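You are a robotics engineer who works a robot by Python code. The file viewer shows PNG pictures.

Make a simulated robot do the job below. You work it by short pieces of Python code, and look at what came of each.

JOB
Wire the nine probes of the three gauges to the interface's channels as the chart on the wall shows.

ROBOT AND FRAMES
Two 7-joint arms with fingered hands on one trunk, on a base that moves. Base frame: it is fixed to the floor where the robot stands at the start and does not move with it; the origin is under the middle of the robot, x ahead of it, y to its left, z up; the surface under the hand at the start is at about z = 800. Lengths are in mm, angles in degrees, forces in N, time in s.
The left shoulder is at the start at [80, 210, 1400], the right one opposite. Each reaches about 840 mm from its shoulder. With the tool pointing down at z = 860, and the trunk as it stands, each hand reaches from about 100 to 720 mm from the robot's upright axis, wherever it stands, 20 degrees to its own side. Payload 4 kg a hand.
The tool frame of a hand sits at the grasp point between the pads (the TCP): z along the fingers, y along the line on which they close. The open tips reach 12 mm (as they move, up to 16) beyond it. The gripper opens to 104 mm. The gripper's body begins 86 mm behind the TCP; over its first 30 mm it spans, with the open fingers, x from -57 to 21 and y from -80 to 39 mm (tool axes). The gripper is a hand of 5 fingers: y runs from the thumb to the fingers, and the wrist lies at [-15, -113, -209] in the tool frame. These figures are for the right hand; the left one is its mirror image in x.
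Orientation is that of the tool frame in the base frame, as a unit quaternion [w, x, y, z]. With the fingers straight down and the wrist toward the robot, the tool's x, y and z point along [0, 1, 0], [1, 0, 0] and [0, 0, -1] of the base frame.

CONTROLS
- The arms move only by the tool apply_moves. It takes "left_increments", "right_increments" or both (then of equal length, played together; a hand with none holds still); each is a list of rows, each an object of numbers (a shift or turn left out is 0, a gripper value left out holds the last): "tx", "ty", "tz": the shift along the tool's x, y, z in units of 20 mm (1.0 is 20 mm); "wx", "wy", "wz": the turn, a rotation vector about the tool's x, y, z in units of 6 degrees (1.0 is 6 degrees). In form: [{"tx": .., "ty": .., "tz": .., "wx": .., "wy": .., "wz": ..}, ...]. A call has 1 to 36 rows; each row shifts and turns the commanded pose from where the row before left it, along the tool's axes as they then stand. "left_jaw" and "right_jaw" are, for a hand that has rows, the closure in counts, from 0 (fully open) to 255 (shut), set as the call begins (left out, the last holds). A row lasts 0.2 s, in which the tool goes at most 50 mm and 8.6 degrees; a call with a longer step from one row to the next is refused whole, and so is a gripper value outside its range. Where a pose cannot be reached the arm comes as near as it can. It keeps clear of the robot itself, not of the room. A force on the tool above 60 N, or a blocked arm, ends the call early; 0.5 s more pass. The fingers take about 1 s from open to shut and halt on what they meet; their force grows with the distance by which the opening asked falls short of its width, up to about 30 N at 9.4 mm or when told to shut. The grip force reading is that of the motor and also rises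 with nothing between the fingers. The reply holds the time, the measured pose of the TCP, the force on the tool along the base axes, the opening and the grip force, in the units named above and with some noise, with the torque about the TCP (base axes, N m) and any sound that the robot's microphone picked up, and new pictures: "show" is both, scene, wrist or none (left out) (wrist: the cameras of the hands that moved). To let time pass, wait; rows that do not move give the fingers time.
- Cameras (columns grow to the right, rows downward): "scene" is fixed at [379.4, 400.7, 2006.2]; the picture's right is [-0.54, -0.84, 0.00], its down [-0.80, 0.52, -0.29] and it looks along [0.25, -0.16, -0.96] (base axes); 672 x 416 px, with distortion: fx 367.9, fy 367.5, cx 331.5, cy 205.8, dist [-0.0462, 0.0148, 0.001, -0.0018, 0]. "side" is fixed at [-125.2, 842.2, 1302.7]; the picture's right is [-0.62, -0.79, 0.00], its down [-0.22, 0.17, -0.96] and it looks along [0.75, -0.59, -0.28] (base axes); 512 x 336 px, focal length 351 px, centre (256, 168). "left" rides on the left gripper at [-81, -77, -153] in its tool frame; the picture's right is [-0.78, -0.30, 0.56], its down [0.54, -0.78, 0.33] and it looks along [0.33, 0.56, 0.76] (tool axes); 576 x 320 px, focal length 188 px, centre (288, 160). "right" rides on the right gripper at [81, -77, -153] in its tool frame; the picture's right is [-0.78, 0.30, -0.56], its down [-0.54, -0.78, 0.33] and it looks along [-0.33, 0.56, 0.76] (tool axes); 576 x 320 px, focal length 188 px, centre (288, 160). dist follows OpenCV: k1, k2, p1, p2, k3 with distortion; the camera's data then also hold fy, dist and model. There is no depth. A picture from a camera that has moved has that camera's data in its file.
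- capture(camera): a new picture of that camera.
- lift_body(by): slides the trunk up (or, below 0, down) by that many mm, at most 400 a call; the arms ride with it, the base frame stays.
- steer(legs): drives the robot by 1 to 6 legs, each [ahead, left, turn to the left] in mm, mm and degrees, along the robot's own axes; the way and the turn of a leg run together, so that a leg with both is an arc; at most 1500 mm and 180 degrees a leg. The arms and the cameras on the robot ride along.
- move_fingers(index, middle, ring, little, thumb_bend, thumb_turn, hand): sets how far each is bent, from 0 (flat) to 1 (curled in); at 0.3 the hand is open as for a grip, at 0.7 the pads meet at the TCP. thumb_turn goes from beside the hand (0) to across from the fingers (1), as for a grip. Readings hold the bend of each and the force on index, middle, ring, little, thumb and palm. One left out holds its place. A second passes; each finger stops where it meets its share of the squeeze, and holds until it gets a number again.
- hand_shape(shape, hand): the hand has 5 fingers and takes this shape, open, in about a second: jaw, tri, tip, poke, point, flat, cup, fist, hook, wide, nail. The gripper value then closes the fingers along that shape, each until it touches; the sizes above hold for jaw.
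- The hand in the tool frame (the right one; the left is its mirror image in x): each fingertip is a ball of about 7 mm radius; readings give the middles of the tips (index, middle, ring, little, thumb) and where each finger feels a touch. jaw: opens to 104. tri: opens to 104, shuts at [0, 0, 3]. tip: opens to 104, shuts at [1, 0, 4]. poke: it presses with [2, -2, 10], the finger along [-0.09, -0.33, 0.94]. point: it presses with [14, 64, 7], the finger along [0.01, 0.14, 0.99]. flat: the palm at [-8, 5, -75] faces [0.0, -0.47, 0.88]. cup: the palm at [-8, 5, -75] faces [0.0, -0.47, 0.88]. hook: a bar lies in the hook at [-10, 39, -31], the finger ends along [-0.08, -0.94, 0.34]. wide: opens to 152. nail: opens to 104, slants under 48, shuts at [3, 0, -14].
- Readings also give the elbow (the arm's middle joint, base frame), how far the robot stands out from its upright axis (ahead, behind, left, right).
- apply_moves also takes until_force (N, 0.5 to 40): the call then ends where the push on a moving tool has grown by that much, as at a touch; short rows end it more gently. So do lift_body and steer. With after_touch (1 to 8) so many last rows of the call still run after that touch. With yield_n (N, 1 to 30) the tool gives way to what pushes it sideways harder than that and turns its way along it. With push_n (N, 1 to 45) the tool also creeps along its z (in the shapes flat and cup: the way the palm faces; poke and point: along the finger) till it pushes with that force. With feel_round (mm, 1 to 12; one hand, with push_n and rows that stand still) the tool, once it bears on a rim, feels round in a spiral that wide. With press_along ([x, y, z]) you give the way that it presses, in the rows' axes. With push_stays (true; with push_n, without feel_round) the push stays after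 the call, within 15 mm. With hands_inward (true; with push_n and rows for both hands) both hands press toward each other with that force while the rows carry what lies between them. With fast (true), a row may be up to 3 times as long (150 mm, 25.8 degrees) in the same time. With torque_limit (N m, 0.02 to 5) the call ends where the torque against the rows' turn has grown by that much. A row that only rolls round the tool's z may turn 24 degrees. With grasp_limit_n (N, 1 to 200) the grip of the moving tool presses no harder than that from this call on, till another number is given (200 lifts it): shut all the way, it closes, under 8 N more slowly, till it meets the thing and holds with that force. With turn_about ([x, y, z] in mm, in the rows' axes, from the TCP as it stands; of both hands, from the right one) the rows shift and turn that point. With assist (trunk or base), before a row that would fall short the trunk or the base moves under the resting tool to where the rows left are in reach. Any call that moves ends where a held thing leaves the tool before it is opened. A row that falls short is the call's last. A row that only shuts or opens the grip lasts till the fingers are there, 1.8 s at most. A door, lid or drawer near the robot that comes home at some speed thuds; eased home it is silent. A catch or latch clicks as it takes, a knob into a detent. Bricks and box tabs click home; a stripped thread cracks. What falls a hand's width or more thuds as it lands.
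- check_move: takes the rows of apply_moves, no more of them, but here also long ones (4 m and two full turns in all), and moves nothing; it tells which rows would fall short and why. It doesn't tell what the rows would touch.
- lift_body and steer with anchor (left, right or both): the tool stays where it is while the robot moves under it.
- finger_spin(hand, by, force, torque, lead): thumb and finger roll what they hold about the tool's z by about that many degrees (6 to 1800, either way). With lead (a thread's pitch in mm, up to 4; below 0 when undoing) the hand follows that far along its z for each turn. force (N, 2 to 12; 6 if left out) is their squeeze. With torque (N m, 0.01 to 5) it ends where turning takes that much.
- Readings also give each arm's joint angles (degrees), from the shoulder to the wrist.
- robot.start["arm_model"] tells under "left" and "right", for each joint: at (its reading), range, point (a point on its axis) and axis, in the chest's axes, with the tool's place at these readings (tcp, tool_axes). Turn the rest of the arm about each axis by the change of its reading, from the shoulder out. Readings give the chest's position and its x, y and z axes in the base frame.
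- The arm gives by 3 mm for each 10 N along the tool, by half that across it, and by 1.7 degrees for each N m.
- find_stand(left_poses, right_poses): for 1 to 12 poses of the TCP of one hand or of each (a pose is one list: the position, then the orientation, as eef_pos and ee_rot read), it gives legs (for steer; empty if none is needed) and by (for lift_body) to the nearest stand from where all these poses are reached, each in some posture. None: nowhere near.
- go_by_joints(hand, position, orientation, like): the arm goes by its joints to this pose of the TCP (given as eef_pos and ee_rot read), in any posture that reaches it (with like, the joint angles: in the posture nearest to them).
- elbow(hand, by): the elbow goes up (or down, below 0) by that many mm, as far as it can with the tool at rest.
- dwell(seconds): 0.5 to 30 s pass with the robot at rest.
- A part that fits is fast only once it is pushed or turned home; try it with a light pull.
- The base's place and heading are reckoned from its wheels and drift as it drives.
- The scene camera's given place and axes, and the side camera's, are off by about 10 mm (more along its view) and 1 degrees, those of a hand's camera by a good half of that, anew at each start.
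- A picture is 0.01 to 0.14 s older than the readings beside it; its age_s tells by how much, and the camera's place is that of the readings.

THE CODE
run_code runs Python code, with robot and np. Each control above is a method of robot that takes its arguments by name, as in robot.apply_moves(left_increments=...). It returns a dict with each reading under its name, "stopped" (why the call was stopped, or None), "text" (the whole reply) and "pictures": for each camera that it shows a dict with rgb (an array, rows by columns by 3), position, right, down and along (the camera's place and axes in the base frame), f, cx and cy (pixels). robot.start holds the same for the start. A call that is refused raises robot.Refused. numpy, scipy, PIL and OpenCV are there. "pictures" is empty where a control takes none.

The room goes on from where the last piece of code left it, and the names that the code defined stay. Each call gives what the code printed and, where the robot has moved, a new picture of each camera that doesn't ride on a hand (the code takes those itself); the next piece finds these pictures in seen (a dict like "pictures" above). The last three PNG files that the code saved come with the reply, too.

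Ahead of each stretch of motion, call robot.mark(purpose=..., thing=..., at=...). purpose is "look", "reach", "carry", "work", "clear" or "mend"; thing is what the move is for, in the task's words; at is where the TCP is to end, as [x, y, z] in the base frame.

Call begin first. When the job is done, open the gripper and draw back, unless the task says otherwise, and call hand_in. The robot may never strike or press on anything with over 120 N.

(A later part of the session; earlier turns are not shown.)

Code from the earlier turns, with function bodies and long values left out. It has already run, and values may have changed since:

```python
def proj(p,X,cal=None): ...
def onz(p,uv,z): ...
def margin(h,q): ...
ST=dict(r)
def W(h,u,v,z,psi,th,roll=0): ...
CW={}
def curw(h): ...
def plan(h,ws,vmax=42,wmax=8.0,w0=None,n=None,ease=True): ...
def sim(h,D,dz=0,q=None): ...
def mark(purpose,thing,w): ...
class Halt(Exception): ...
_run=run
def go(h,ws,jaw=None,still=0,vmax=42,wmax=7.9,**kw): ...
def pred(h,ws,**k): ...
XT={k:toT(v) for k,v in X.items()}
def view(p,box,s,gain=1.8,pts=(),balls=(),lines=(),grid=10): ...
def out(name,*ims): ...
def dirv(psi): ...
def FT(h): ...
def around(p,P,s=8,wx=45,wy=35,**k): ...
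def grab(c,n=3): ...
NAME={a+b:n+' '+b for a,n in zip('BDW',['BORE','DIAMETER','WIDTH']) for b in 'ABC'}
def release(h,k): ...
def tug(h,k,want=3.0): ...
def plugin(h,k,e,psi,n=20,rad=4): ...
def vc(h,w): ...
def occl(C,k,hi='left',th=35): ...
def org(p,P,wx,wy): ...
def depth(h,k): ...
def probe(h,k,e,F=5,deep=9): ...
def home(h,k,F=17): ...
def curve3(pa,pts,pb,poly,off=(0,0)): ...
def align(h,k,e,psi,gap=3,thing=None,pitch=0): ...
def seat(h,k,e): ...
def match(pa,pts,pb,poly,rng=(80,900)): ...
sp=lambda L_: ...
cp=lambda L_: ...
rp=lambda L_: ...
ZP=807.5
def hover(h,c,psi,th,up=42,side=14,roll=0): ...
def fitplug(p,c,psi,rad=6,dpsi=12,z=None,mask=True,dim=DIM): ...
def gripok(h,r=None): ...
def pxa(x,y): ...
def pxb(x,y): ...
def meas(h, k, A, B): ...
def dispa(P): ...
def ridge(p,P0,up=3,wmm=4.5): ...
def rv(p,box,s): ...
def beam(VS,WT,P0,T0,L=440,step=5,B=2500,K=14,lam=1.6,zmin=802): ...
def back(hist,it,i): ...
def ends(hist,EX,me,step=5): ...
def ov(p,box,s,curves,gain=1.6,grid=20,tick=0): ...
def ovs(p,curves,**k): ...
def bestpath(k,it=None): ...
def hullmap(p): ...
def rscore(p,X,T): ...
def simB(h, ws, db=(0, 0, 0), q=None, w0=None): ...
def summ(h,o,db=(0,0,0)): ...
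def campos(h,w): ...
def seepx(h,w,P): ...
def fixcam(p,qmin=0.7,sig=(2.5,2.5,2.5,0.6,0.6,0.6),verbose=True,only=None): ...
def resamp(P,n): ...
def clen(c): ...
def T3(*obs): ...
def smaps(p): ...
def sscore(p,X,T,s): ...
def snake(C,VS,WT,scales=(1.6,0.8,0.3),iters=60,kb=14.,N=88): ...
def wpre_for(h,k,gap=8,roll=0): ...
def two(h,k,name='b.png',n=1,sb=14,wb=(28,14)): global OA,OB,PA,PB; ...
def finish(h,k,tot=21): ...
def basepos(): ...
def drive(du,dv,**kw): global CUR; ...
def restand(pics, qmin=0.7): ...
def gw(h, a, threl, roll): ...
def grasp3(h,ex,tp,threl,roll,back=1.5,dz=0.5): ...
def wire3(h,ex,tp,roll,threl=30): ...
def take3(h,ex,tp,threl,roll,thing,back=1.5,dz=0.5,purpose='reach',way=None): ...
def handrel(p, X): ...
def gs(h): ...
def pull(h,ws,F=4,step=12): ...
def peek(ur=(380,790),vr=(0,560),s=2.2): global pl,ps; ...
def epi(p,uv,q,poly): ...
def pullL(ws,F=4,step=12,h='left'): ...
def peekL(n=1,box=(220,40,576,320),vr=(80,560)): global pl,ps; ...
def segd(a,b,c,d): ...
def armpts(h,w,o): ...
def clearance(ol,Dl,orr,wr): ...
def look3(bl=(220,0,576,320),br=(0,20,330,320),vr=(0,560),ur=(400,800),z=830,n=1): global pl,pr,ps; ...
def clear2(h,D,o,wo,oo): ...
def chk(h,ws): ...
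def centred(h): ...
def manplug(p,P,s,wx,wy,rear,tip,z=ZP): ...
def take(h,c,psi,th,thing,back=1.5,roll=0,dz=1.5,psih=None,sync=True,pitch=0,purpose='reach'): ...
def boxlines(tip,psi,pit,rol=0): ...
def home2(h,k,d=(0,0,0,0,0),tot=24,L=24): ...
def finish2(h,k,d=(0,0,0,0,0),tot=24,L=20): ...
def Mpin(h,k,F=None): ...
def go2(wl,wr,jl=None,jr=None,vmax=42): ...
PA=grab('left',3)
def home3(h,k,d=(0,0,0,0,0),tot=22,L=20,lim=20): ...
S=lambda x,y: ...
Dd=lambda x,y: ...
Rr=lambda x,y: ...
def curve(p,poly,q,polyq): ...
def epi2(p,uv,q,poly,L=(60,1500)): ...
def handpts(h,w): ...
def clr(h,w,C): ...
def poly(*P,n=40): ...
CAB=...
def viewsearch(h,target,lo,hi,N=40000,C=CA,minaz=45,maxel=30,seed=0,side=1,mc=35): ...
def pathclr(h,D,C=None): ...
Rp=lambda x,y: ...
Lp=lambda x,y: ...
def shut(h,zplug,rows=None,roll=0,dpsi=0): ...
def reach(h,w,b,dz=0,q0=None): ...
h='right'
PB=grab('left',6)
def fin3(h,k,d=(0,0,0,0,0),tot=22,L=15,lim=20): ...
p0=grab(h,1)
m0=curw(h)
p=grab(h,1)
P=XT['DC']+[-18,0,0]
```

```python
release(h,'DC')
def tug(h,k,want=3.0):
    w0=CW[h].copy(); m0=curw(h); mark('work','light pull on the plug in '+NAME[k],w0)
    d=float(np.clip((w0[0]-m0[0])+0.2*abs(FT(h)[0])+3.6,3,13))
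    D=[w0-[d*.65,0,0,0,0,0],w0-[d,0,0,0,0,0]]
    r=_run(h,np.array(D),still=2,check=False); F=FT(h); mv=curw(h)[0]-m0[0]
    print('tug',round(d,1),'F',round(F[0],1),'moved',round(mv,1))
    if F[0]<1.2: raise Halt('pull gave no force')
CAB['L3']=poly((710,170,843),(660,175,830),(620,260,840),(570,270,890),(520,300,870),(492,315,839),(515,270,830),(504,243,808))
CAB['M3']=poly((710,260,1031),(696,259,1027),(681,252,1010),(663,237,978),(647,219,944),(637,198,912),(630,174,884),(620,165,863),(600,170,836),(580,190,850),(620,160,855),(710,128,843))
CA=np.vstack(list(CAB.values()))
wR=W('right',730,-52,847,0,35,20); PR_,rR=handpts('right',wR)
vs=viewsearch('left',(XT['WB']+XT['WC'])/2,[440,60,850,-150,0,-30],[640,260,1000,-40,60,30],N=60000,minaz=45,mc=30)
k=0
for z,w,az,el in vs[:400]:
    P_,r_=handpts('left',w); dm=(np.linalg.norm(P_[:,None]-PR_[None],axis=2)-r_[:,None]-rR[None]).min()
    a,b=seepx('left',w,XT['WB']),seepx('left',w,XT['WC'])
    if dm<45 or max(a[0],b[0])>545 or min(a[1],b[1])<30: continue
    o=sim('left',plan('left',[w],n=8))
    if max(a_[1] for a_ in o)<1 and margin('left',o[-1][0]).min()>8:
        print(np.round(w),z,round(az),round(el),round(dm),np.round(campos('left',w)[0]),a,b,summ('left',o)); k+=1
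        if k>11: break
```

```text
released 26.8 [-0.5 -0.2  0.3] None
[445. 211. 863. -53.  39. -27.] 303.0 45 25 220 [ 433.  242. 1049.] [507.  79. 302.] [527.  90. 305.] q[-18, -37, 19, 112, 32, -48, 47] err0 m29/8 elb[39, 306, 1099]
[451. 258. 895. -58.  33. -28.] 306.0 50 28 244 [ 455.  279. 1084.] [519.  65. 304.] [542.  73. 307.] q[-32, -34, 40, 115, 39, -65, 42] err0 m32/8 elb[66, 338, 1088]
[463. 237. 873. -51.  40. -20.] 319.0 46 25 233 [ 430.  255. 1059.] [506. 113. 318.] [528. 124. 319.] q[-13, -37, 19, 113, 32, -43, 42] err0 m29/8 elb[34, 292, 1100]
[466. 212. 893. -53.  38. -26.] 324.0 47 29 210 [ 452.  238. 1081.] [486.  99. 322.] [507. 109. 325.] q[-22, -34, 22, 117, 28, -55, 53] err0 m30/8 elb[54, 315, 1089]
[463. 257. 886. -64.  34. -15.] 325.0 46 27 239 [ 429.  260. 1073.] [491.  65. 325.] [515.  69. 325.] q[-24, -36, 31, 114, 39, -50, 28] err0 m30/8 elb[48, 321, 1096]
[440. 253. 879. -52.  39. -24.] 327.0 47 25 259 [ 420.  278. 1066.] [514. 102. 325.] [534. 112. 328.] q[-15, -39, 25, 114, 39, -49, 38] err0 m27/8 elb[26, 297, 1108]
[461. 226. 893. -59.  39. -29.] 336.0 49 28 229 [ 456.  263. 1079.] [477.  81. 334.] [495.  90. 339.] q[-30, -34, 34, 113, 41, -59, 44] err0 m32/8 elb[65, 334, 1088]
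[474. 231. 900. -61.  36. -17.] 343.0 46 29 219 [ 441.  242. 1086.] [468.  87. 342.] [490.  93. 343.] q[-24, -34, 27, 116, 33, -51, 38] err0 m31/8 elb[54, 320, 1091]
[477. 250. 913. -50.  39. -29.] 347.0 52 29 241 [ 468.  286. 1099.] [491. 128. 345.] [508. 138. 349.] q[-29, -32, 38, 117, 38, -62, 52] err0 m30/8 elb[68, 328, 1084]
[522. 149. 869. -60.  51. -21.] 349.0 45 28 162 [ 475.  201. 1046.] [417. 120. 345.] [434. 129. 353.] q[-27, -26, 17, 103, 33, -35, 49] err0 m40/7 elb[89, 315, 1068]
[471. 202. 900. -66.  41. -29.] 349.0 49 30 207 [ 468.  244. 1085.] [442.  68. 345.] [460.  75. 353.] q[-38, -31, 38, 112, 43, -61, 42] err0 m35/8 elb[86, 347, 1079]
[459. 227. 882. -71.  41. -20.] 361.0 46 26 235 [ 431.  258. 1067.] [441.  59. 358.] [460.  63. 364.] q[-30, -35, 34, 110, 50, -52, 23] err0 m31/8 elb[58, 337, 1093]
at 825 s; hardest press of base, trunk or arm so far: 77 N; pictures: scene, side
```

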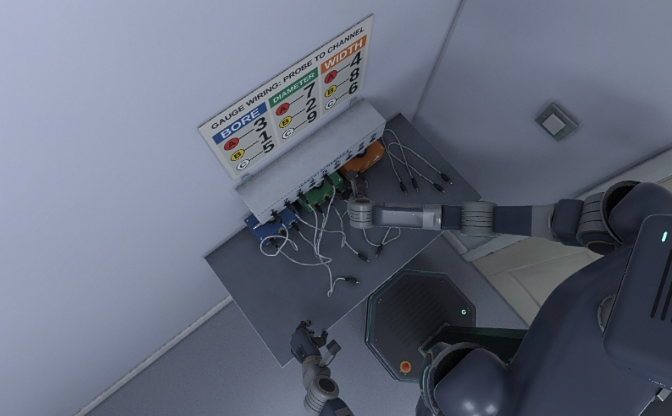

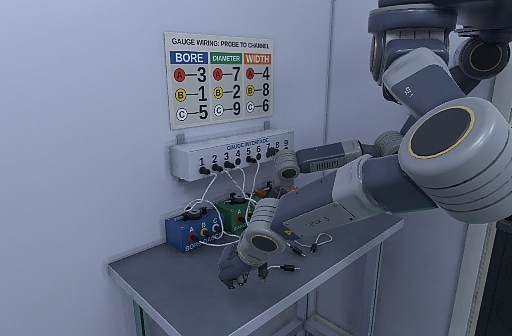

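```python
CAB['M2']=poly((710,-10,843),(685,0,845),(675,30,850),(620,70,862),(625,65,815),(660,90,815),(660,130,820),(600,168,835),(540,162,815))
CA=np.vstack(list(CAB.values()))
for ro in (0,10,20): print(ro,summ('right',sim('right',plan('right',[W('right',730,-52,847,0,35,ro)],n=6))),summ('right',sim('right',plan('right',[W('right',730,-94,847,0,35,ro)],n=6))))
wR=W('right',730,-52,847,0,35,12); PR_,rR=handpts('right',wR)
vs=viewsearch('left',(XT['WB']+XT['WC'])/2,[460,60,850,-150,0,-40],[640,300,1050,-40,60,30],N=120000,minaz=52,maxel=36,mc=25,seed=1)
k=0
for z,w,az,el in vs[:600]:
    P_,r_=handpts('left',w); dm=(np.linalg.norm(P_[:,None]-PR_[None],axis=2)-r_[:,None]-rR[None]).min()
    a,b=seepx('left',w,XT['WB']),seepx('left',w,XT['WC'])
    if dm<35 or max(a[0],b[0])>545 or min(a[1],b[1])<30: continue
    o=sim('left',plan('left',[w],n=8))
    if max(a_[1] for a_ in o)<1 and margin('left',o[-1][0]).min()>8:
        print(np.round(w),z,round(az),round(el),round(dm),np.round(campos('left',w)[0]),a,b,summ('left',o)); k+=1
        if k>11: break
```

```text
0 q[-26, 31, -10, 46, -45, -79, 148] err0 m24/8 elb[354, -107, 1061] q[-20, 26, -11, 52, -45, -76, 143] err0 m29/8 elb[339, -128, 1051]
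10 q[-23, 27, -7, 55, -39, -74, 144] err0 m28/8 elb[339, -119, 1052] q[-17, 23, -8, 60, -38, -72, 139] err0 m33/8 elb[325, -137, 1045]
20 q[-21, 24, -4, 61, -31, -70, 140] err0 m32/8 elb[326, -129, 1046] q[-14, 21, -5, 65, -29, -68, 134] err0 m38/9 elb[315, -144, 1041]
[475. 194. 875. -55.  32. -40.] 257.0 52 29 155 [ 510.  234. 1056.] [522.  51. 254.] [545.  63. 261.] q[-47, -24, 43, 107, 35, -72, 58] err0 m40/8 elb[123, 344, 1060]
[565. 107. 864. -41.  43. -39.] 280.0 52 33 78 [ 559.  171. 1042.] [441. 156. 275.] [457. 174. 284.] q[-39, -11, 22, 98, 13, -55, 90] err0 m49/8 elb[161, 298, 1038]
[536. 291. 931. -68.  28. -31.] 304.0 63 33 218 [ 559.  300. 1119.] [508.  67. 303.] [532.  69. 304.] q[-88, -36, 88, 101, 51, -80, 43] err0 m19/8 elb[197, 429, 1085]
[478. 238. 906. -46.  33. -39.] 307.0 55 30 208 [ 502.  283. 1088.] [518. 117. 304.] [535. 130. 310.] q[-42, -27, 47, 113, 37, -74, 62] err0 m34/8 elb[104, 344, 1069]
[514. 296. 937. -67.  28. -37.] 308.0 63 33 233 [ 552.  314. 1122.] [509.  54. 307.] [532.  58. 310.] q[-85, -38, 87, 101, 56, -84, 45] err0 m22/8 elb[189, 438, 1093]
[485. 275. 954. -57.  25. -31.] 308.0 56 35 219 [ 510.  281. 1141.] [518.  69. 308.] [544.  74. 308.] q[-66, -29, 74, 117, 40, -88, 51] err0 m27/8 elb[146, 385, 1070]
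[538. 299. 927. -68.  28. -21.] 310.0 59 32 220 [ 528.  297. 1116.] [509.  80. 311.] [535.  81. 310.] q[-73, -28, 80, 106, 43, -74, 34] err0 m34/8 elb[163, 388, 1067]
[471. 221. 922. -58.  32. -37.] 310.0 53 33 187 [ 500.  254. 1107.] [488.  62. 308.] [509.  71. 313.] q[-51, -27, 53, 115, 39, -80, 55] err0 m32/8 elb[121, 358, 1066]
[519. 270. 938. -41.  27. -40.] 310.0 63 33 204 [ 555.  306. 1121.] [524. 152. 308.] [543. 164. 313.] q[-73, -24, 80, 110, 38, -88, 67] err0 m27/8 elb[171, 368, 1056]
[492. 297. 966. -64.  23. -27.] 315.0 57 36 231 [ 508.  288. 1155.] [511.  51. 316.] [538.  52. 314.] q[-73, -34, 81, 116, 45, -87, 44] err0 m28/8 elb[156, 412, 1082]
[461. 237. 919. -57.  33. -36.] 316.0 53 31 206 [ 487.  271. 1104.] [497.  66. 313.] [517.  75. 318.] q[-46, -30, 51, 116, 42, -77, 52] err0 m31/8 elb[103, 359, 1074]
[492. 295. 956. -68.  23. -20.] 317.0 53 35 225 [ 484.  276. 1144.] [504.  49. 319.] [532.  48. 315.] q[-60, -30, 70, 119, 38, -81, 35] err0 m28/8 elb[130, 379, 1072]
at 825 s; hardest press of base, trunk or arm so far: 77 N; pictures: none, as the robot has not moved
```

```python
def both(wl,wr):
    n=max(len(plan('left',wl)),len(plan('right',wr))); Dl=plan('left',wl,n=n); Dr=plan('right',wr,n=n); ol=sim('left',Dl); orr=sim('right',Dr)
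    print(n,'L',summ('left',ol),'\n   R',summ('right',orr),'elb vmin',round(min(a[2][1] for a in orr)),'wrist',np.round(orr[-1][3]))
    print('L',[a[0] for a in pathclr('left',Dl)]); print('R',[a[0] for a in pathclr('right',Dr)])
    print('arms',min(clear2('left',[Dl[i]],[ol[i]],Dr[i],orr[i]) for i in range(n)),'box L',boxclr('left',Dl),'R',boxclr('right',Dr))
BOX=[((747.4,-92,1009),(850,348,1092)),((747.4,-125.5,801),(850,385,877)),((775,-100,877),(830,360,903)),((847,-600,0),(900,700,2000)),((0,-500,0),(900,-428,2000))]
def boxclr(h,D):
    m=[]
    for w in D:
        P,r=handpts(h,w); m.append(min((np.linalg.norm(np.maximum(np.maximum(np.array(lo)-P,P-np.array(hi)),0),axis=1)-r).min() for lo,hi in BOX))
    return np.round(m).astype(int).tolist()
wV=W('left',497,172,872,-53,35,-38)
wl=[W('left',432,310,925,-62,32,-20),W('left',465,205,900,-55,34,-34),wV]
cR=np.array([614,-109,ZP]); wg,wh=hover('right',cR,159,35,up=42,side=10)
w0=CW['right'].copy()
wr=[w0+[-14,-9,24,0,0,0],W('right',672,30,915,25,33,20),W('right',630,-60,905,90,32,8),wh]
both(wl,wr); print(seepx('left',wV,XT['WB']),seepx('left',wV,XT['WC']),campos('left',wV)[0])
```

```text
23 L q[-26, -17, 25, 106, 27, -71, 57] err0 m41/8 elb[126, 293, 1048] 
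   R q[18, 43, -16, 28, 54, -96, -72] err0 m19/8 elb[411, -228, 1097] elb vmin -228 wrist [ 697. -273. 1017.]
L [88, 85, 82, 80, 78, 76, 75, 74, 73, 72, 71, 67, 61, 57, 54, 52, 47, 42, 38, 34, 31, 32, 29]
R [1, 29, 36, 43, 48, 50, 53, 55, 58, 62, 66, 70, 74, 78, 82, 85, 88, 92, 94, 93, 93, 93, 92]
arms (315, 0, (1, 2), (1, 2)) box L [263, 266, 268, 270, 272, 270, 269, 268, 267, 267, 265, 264, 262, 259, 254, 248, 243, 237, 230, 222, 214, 205, 201] R [23, 43, 51, 57, 62, 66, 70, 74, 76, 75, 74, 73, 73, 73, 72, 69, 63, 57, 52, 47, 44, 42, 38]
[497.  80. 266.] [518.  93. 273.] [ 520.1  216.2 1054.8]
at 825 s; hardest press of base, trunk or arm so far: 77 N; pictures: none, as the robot has not moved
```

```python
mark('reach',"free lead for WIDTH B",wg)
go2(wl,wr)
p=grab('right',2); pl=grab('left',3); ps=grab('scene',3)
out('a.png',around(p,cR,8,80,55,gain=1.8,grid=0)); out('b.png',view(pl,(330,0,576,320),3.2,gain=1.6))
```

```text
left w [496.9 171.3 871.7 -52.5  34.5 -38. ] dcmd [-0.1 -0.7 -0.3  0.5 -0.5 -0. ] F [ 0.6  0.1 -0.2] wid 26.1 gf 0.0 q [-47 -23  38 107  30 -66  66] elb [ 130  342 1057] cz 1330.3
right w [ 614.7 -121.   855.5  159.    35.    -0.1] dcmd [ 0.4 -1.2  1.   0.   0.  -0.1] F [-0.3  0.4 -0.1] wid 26.8 gf 0.0 q [ 20  43 -22  29  59 -95 -71] elb [ 410 -236 1100] cz 1330.3
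at 831 s; hardest press of base, trunk or arm so far: 77 N; pictures: scene, side, a.png, b.png
```

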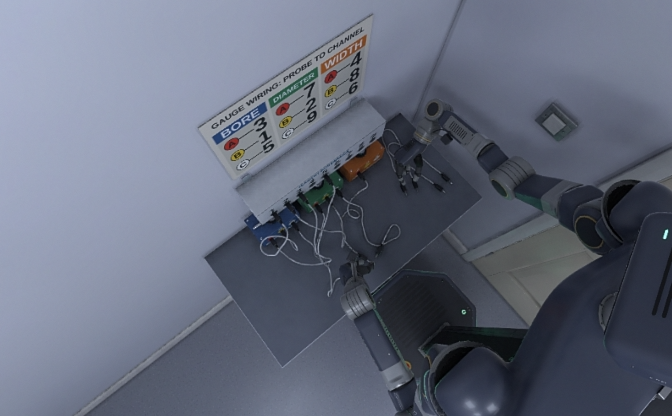

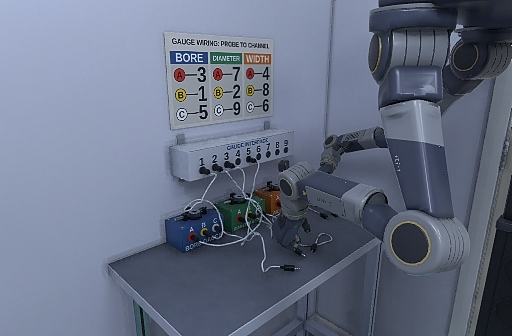

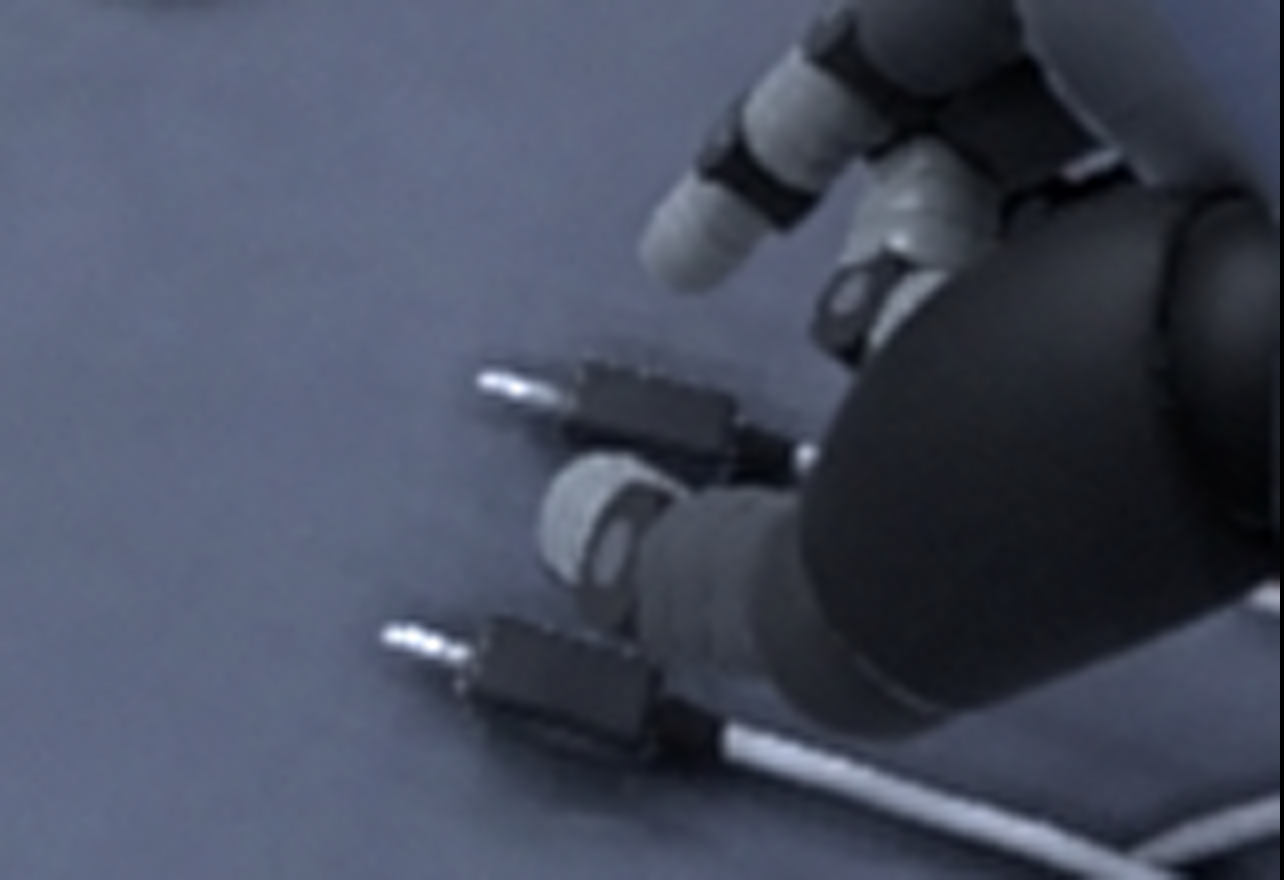

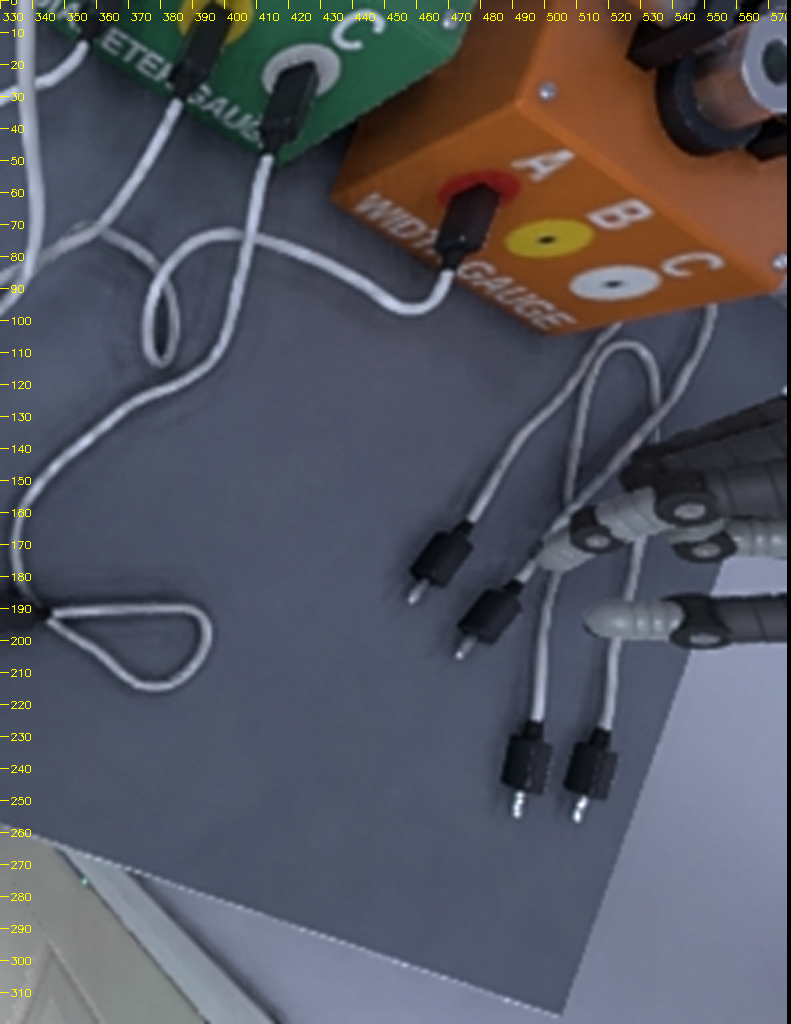

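```python
PLW=grab('left',5); out('a.png',view(PLW,(470,85,570,185),11,gain=1.9))
c,psi=manplug(p,cR,8,80,55,(797,456),(477,376))
out('b.png',around(p,cR,12,45,32,gain=2.4,grid=0,lines=boxlines(c+dirv(psi)*27.5,psi,0)))
fixcam(PLW); print(onz(PLW,np.array([459,188.5]),ZP),onz(PLW,np.array([477,163]),ZP))
```

```text
manual [ 614.3 -104.3  807.5] 161.4 len 52.7
left 3 nz [-0.6 -0.2  0.1 -0.  -0.1 -0.1] rms 0.03
[588.5 -99.5 807.5] [ 638.7 -114.6  807.5]
at 831 s; hardest press of base, trunk or arm so far: 77 N; pictures: a.png, b.png
```

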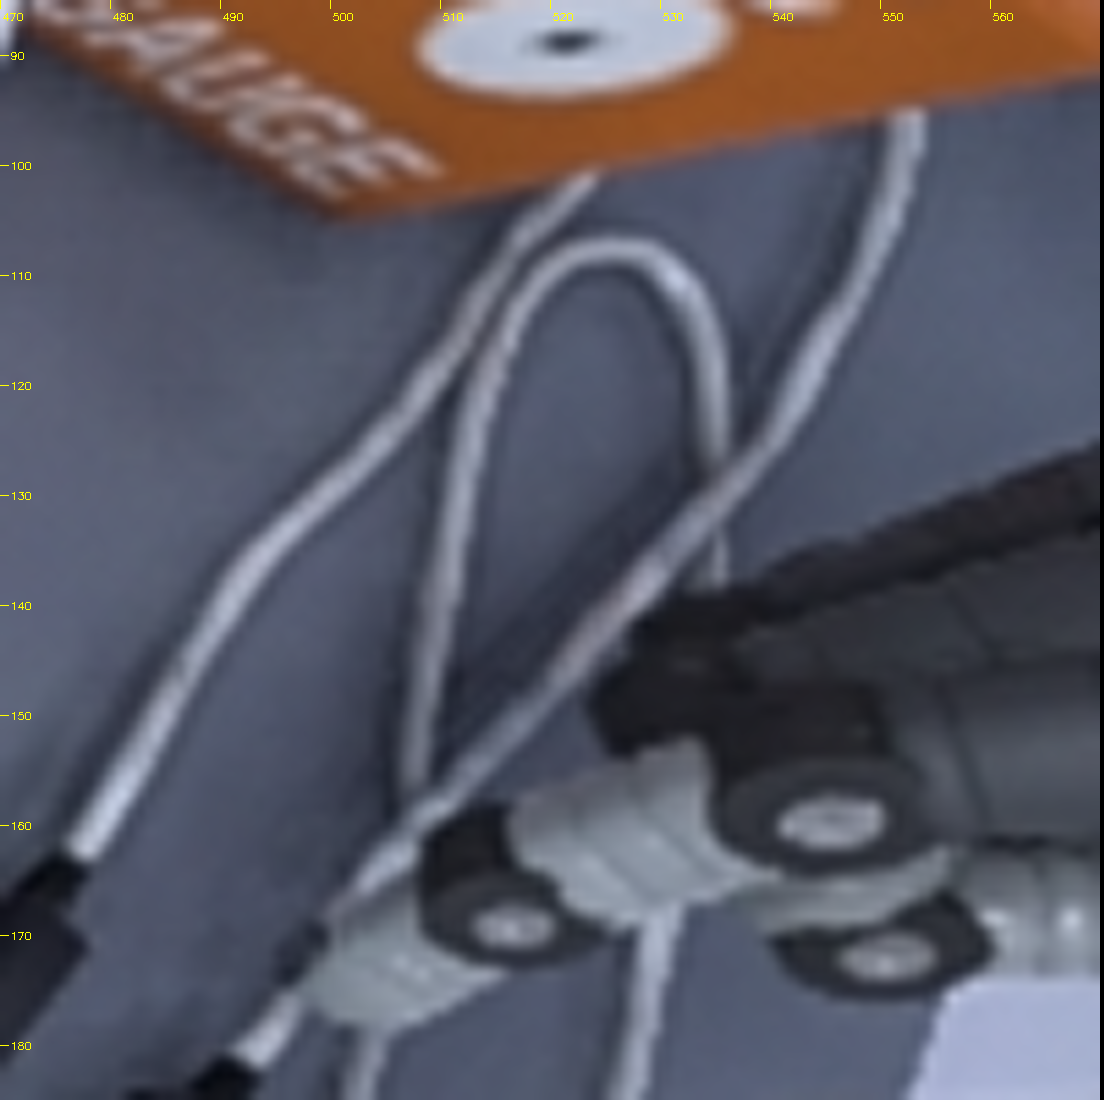

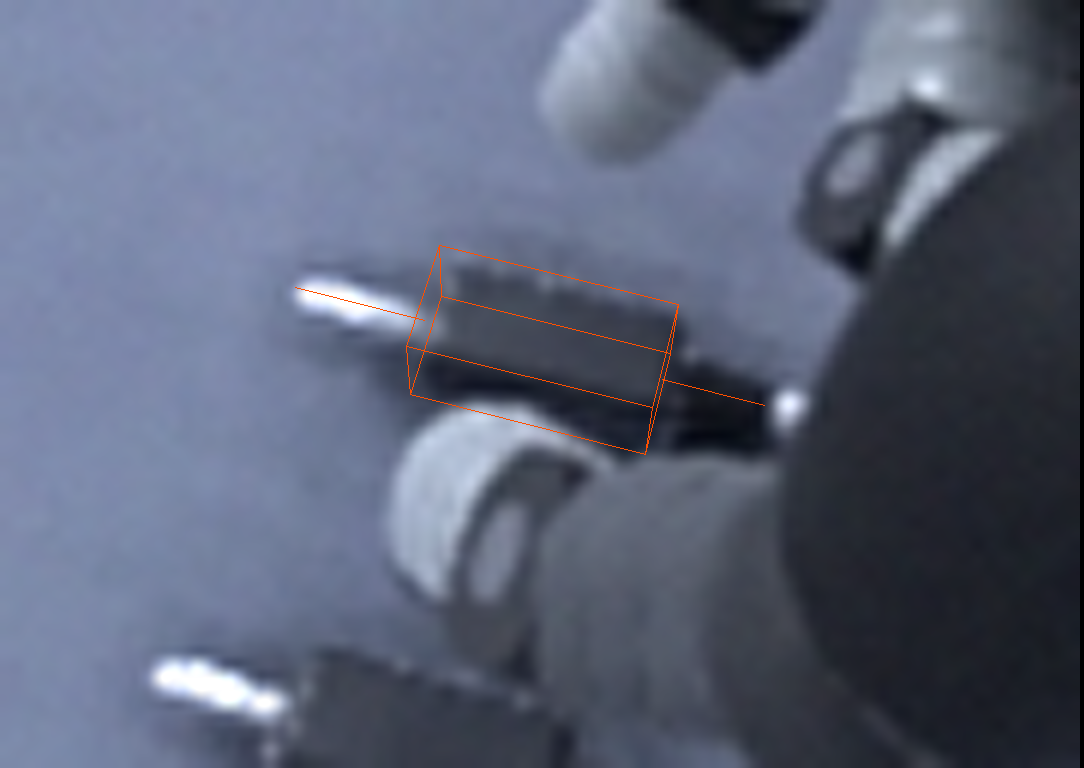

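```python
c=c-dirv(psi)*1.0
take(h,c,psi,35,"free lead's plug for WIDTH B")
wp=wpre_for(h,'WB',13,12); w0=CW[h].copy(); print(wp)
ws=[w0+[-14,8,36,-12,0,0],W(h,590,-62,872,95,35,4),W(h,640,-45,868,30,35,9),wp+[-16,0,4,4,0,0],wp]
o=pred(h,ws); chk(h,ws)
D=plan(h,ws); print([a[0] for a in pathclr(h,D)]); print(boxclr(h,list(D)+[wp+[28,0,0,0,0,0]]))
PL_,rL=handpts('left',CW['left']); print([round((np.linalg.norm(handpts(h,w)[0][:,None]-PL_[None],axis=2)-handpts(h,w)[1][:,None]-rL[None]).min()) for w in D])
```

```text
right w [ 619.5 -107.3  812.6  161.2   34.7   -0.1] dcmd [ 0.8 -1.5  0.6 -0.2 -0.3 -0.1] F [-0.4 -0.1 -0.3] wid 27.2 gf 0.0 q [ 12  52 -20   3  61 -86 -85] elb [ 451 -216 1133] cz 1330.3
grip 7.7 [18.4, 0.0, 0.1, 0.1, 18.8, 0.0] [[0.3, 4.1, 3.7], None, None, None, [-0.1, -9.2, 2.5]] [-0.5 -0.1  0.5]
{'th': 34.65384100527327, 'dz': 2.50983436615104, 'roll': 0, 'dpsi': 0.0} [ 617.1 -108.9  810. ]
pinch middle [ 0.1 -2.5  3.1]
[704.2 -53.4 847.2  -0.   34.7  12. ]
 pred right n 22 q [ -1.3  25.9 -44.2  62.3 -22.4 -80.9 151.9] err 0.0 minmargin 20 elb [ 349.1 -175.9 1054. ] elb vmin -232 elb zmin 1030 wrist [ 572.9   23.6 1030.8]
22 every row is in reach
[72, 81, 82, 84, 86, 87, 88, 90, 90, 89, 86, 83, 79, 75, 70, 66, 61, 51, 40, 28, 18, 15]
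[27, 45, 56, 65, 72, 80, 89, 97, 103, 106, 107, 105, 103, 100, 97, 93, 89, 84, 75, 63, 46, 33, 5]
[263, 259, 254, 249, 244, 240, 235, 227, 221, 216, 212, 209, 204, 200, 196, 190, 185, 173, 157, 144, 131, 128]
at 836 s; hardest press of base, trunk or arm so far: 77 N; pictures: scene, side
```

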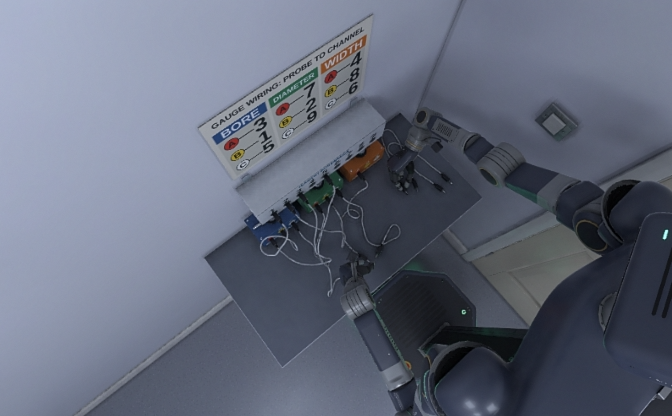

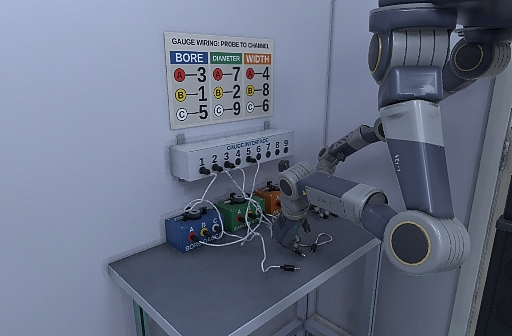

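```python
mark('carry',"free lead's plug to WIDTH B",wp)
go(h,ws); print(gripok(h),ST['right_touch'],ST['right_finger forces'])
two(h,'WB')
```

```text
right w [702.7 -50.1 847.1   0.1  34.4  12.1] dcmd [-1.4  3.3 -0.1  0.1 -0.3  0.1] F [ 0.1  1.1 -0.4] wid 8.1 gf 9.3 q [  4  28 -54  64 -18 -82 154] elb [ 361 -186 1057] cz 1329.8
True [[1.9, 3.9, 4.4], None, None, None, [0.8, -8.4, 3.0]] [8.6, 0.0, 0.1, 0.1, 8.5, 0.1]
model hole A [148. 140.] B [1284.  -22.] touch [1.9, 3.9, 4.4] [0.8, -8.4, 3.0]
at 841 s; hardest press of base, trunk or arm so far: 77 N; pictures: scene, side, b.png
```

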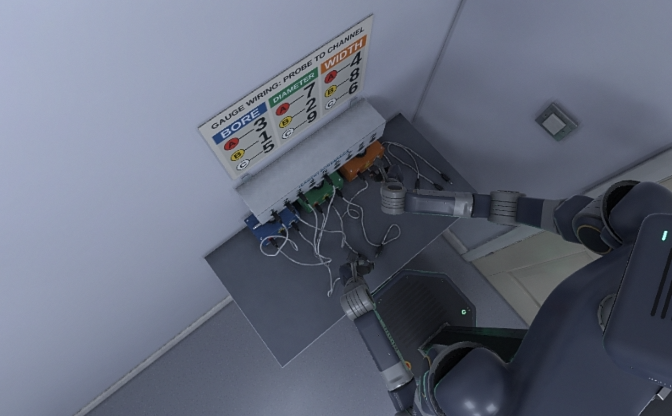

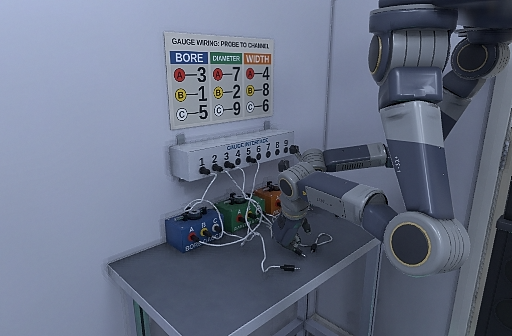

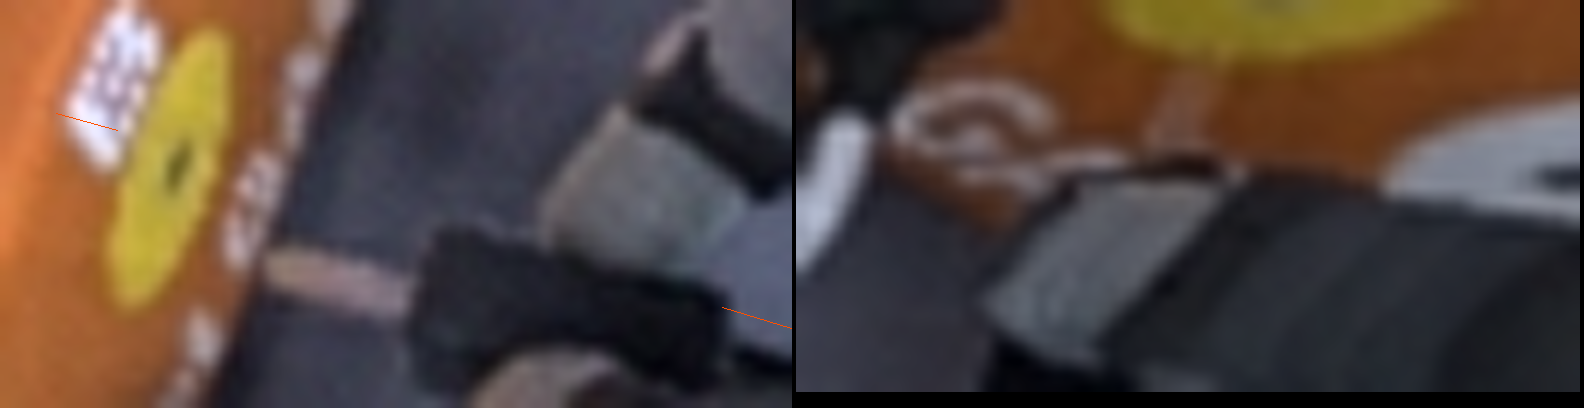

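```python
def two(h,k,name='b.png',n=1,new=True):
    o='right' if h=='left' else 'left'; global PA,PB,OA,OB
    if new: PA=grab(h,n+1); PB=grab(o,n+2)
    P=XT[k]+[-24,0,0]; OA=org(PA,P,33,28); OB=org(PB,P,28,24)
    ln=[[XT[k]+[3,0,0],XT[k]+[9,0,0]],[XT[k]-[54,0,0],XT[k]-[62,0,0]]]
    out(name,around(PA,P,12,33,28,gain=2.4,grid=0,lines=ln),around(PB,P,14,28,24,gain=2.0,grid=0,lines=ln))
    print('model hole A',np.round(dispa(XT[k])),'B',np.round((proj(PB,XT[k])[0]-OB)*14+[796,0]),'touch',ST[h+'_touch'][0],ST[h+'_touch'][4],ST[h+'_finger forces'][0])
two(h,'WB')
```

```text
model hole A [148. 272.] B [1284.  118.] touch [1.9, 3.9, 4.4] [0.8, -8.4, 3.0] 8.6
at 841 s; hardest press of base, trunk or arm so far: 77 N; pictures: b.png
```

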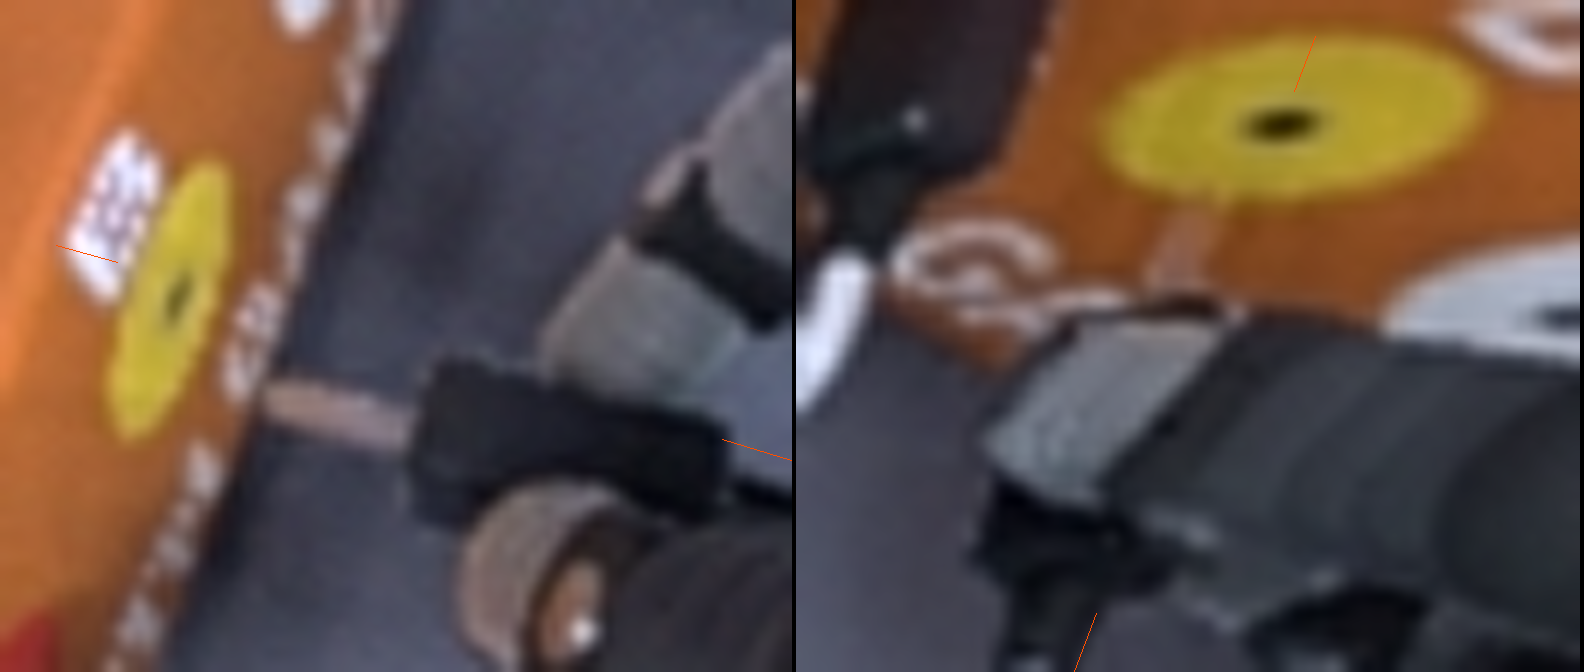

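```python
e,psi,pit=meas(h,'WB',[(178,302),(262,393),(790,515)],[(1282,124),(1208,192),(1040,655)])
align(h,'WB',e,psi,2.5,pitch=pit); two(h,'WB')
```

```text
tip [-10.5   5.7  -0.1] res [ 0.1 -0.  -0.  -0.1] psi 4.1 pitch 2.4
right w [711.9 -54.8 848.5  -4.   32.   12.1] dcmd [-0.3  2.1 -0.2  0.1 -0.3  0.1] F [ 0.2 -0.  -0.8] wid 8.1 gf 9.4 q [  1  31 -51  60 -14 -85 155] elb [ 377 -180 1068] cz 1329.8
model hole A [138. 277.] B [1273.  120.] touch [1.3, 4.0, 4.4] [1.7, -8.5, 3.0] 8.6
at 842 s; hardest press of base, trunk or arm so far: 77 N; pictures: scene, side, b.png
```

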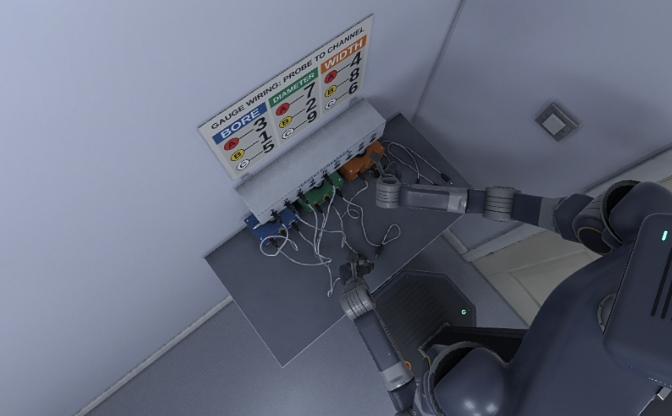

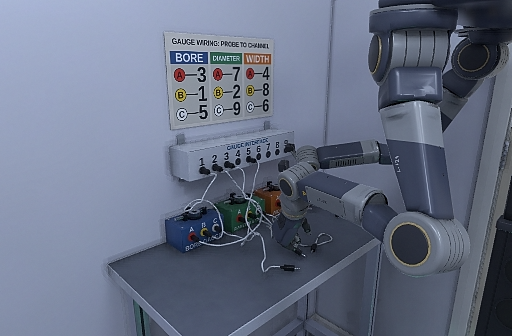

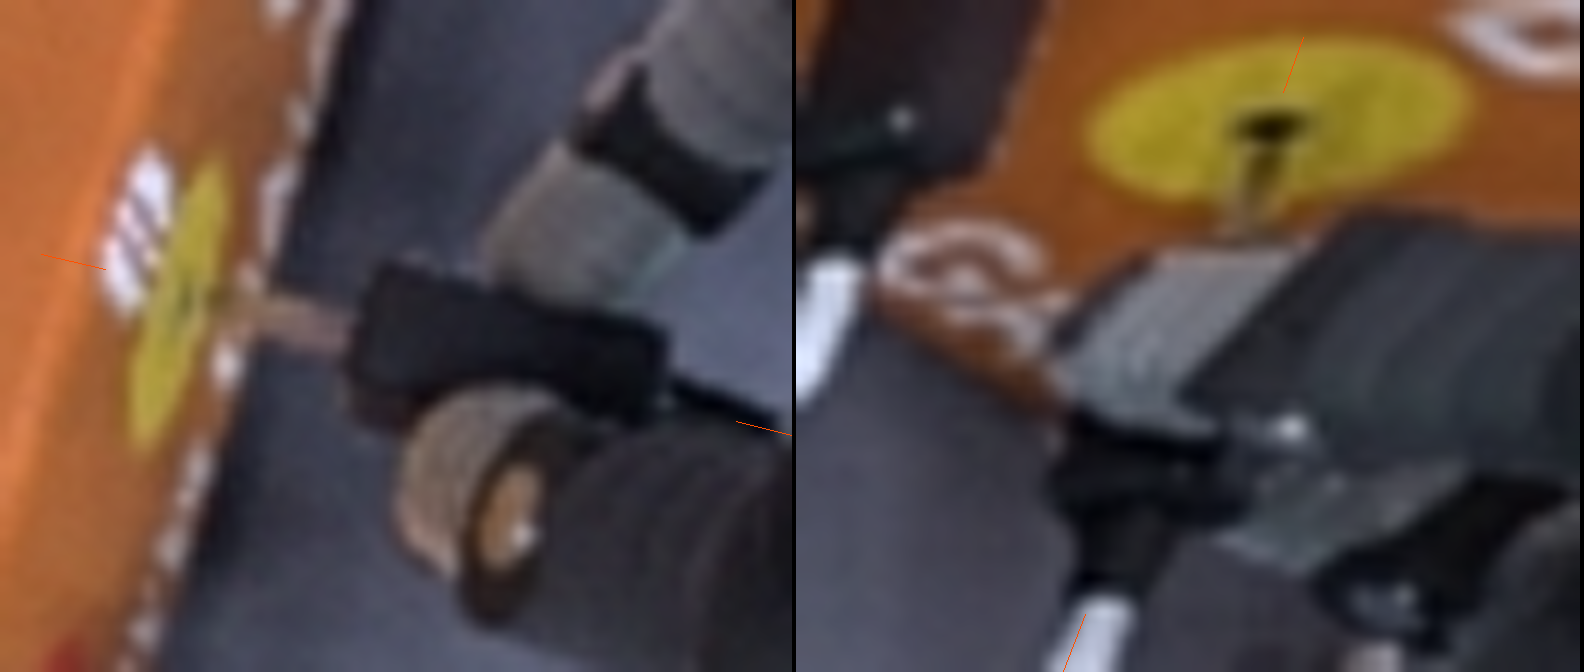

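```python
dep,r=probe(h,'WB',np.array([-2.3,0,0]),5)
print(ST['right_touch'],Mpin(h,'WB'),FT(h))
if dep<4.5: two(h,'WB'); raise Halt('not in')
F=FT(h); out('a.png',fin3(h,'WB',(float(np.clip(F[1]*0.3,-.8,.8)),float(np.clip(F[2]*0.3,-.8,.8)),0,0,0)))
```

```text
right w [721.2 -55.6 849.3  -4.1  31.8  11.9] dcmd [-2.3  1.3  0.6  0.  -0.4 -0.1] F [-2.9 -0.4  0. ] wid 6.6 gf 20.3 q [  0  33 -50  57 -13 -84 155] elb [ 384 -178 1071] cz 1329.8
probe: tip depth 4.8 free 18.4
[[1.4, 5.6, 4.3], None, None, None, [-0.2, -7.8, 2.8]] [  1. -40. -17.] [-2.9 -0.4  0. ]
right w [727.9 -56.9 846.8  -4.1  31.3  11.9] dcmd [-9.1  0.2 -1.9 -0.  -0.9 -0.1] F [-17.7   0.8   2.9] wid 6.6 gf 20.5 q [ -2  35 -49  54 -12 -83 154] elb [ 392 -172 1077] cz 1328.9
home: pinch at -19.8 F [-17.7   0.8   2.9] [[0.3, 5.6, 3.9], None, None, None, [-2.5, -8.4, 1.9]] [ -10.   60. -119.]
model hole A [141. 272.] B [1279.  123.] touch [0.3, 5.6, 3.9] [-2.5, -8.4, 1.9] 18.6
Traceback (most recent call last):
  File "code307", line 4, in <module>
    F=FT(h); out('a.png',fin3(h,'WB',(float(np.clip(F[1]*0.3,-.8,.8)),float(np.clip(F[2]*0.3,-.8,.8)),0,0,0)))
                         ~~~~^^^^^^^^^^^^^^^^^^^^^^^^^^^^^^^^^^^^^^^^^^^^^^^^^^^^^^^^^^^^^^^^^^^^^^^^^^^^^^^^
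  File "code296", line 2, in fin3
    if not home3(h,k,d,tot,L,lim): two(h,k); raise Halt('no snap')
                                             ^^^^^^^^^^^^^^^^^^^^^
Halt: no snap
at 845 s; hardest press of base, trunk or arm so far: 77 N; pictures: scene, side, b.png
```

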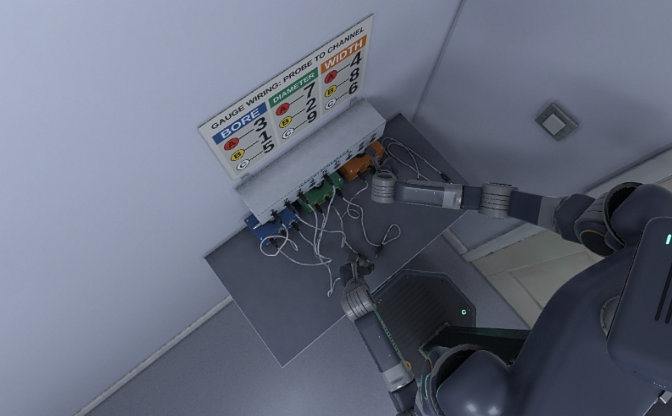

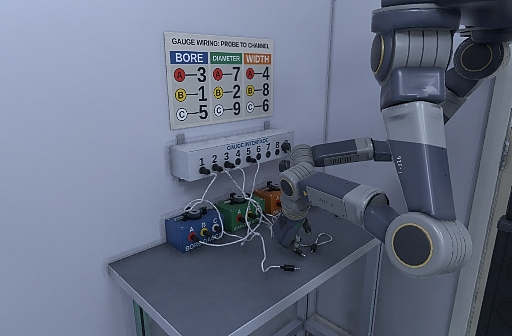

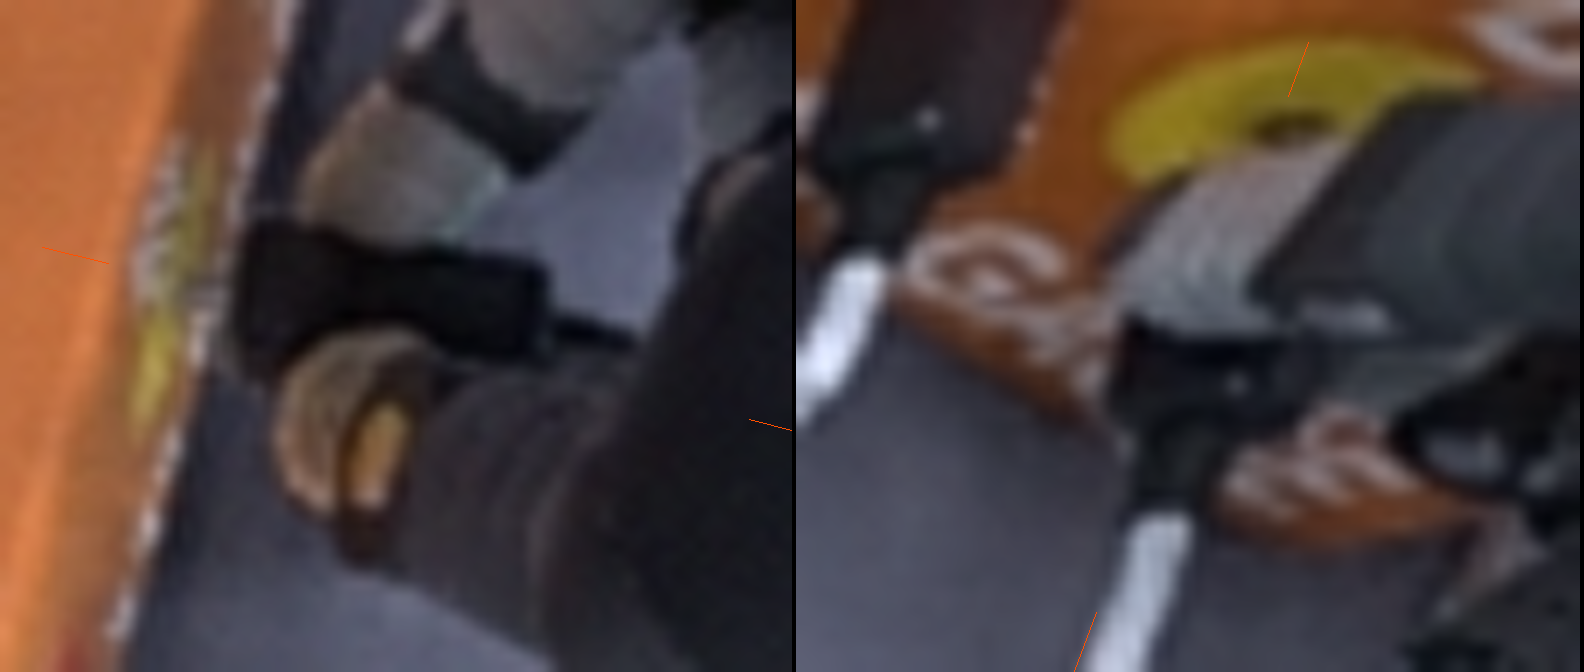

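```python
w0=CW[h].copy()
D=np.array([w0+[0,1.2,0.6,0,0,0],w0+[0.8,2.3,1.1,0,0,0],w0+[2,2.3,1.1,0,0,0]])
r=_run(h,D,still=2,check=False); print(round(depth(h,'WB'),1),FT(h),Mpin(h,'WB'),ST['right_touch'])
two(h,'WB')
```

```text
right w [731.1 -54.3 848.4  -4.3  31.4  12. ] dcmd [-8.   0.4 -1.4 -0.2 -0.8 -0. ] F [-17.5  -1.5   2.5] wid 6.7 gf 19.6 q [ -2  36 -49  53 -12 -83 154] elb [ 395 -172 1075] cz 1329.0
-18.0 [-17.5  -1.5   2.5] [  5.  46. -83.] [[0.4, 4.4, 3.9], None, None, None, [-6.3, -7.2, 1.5]]
model hole A [136. 284.] B [1273.  127.] touch [0.4, 4.4, 3.9] [-6.3, -7.2, 1.5] 20.0
at 847 s; hardest press of base, trunk or arm so far: 77 N; pictures: scene, side, b.png
```

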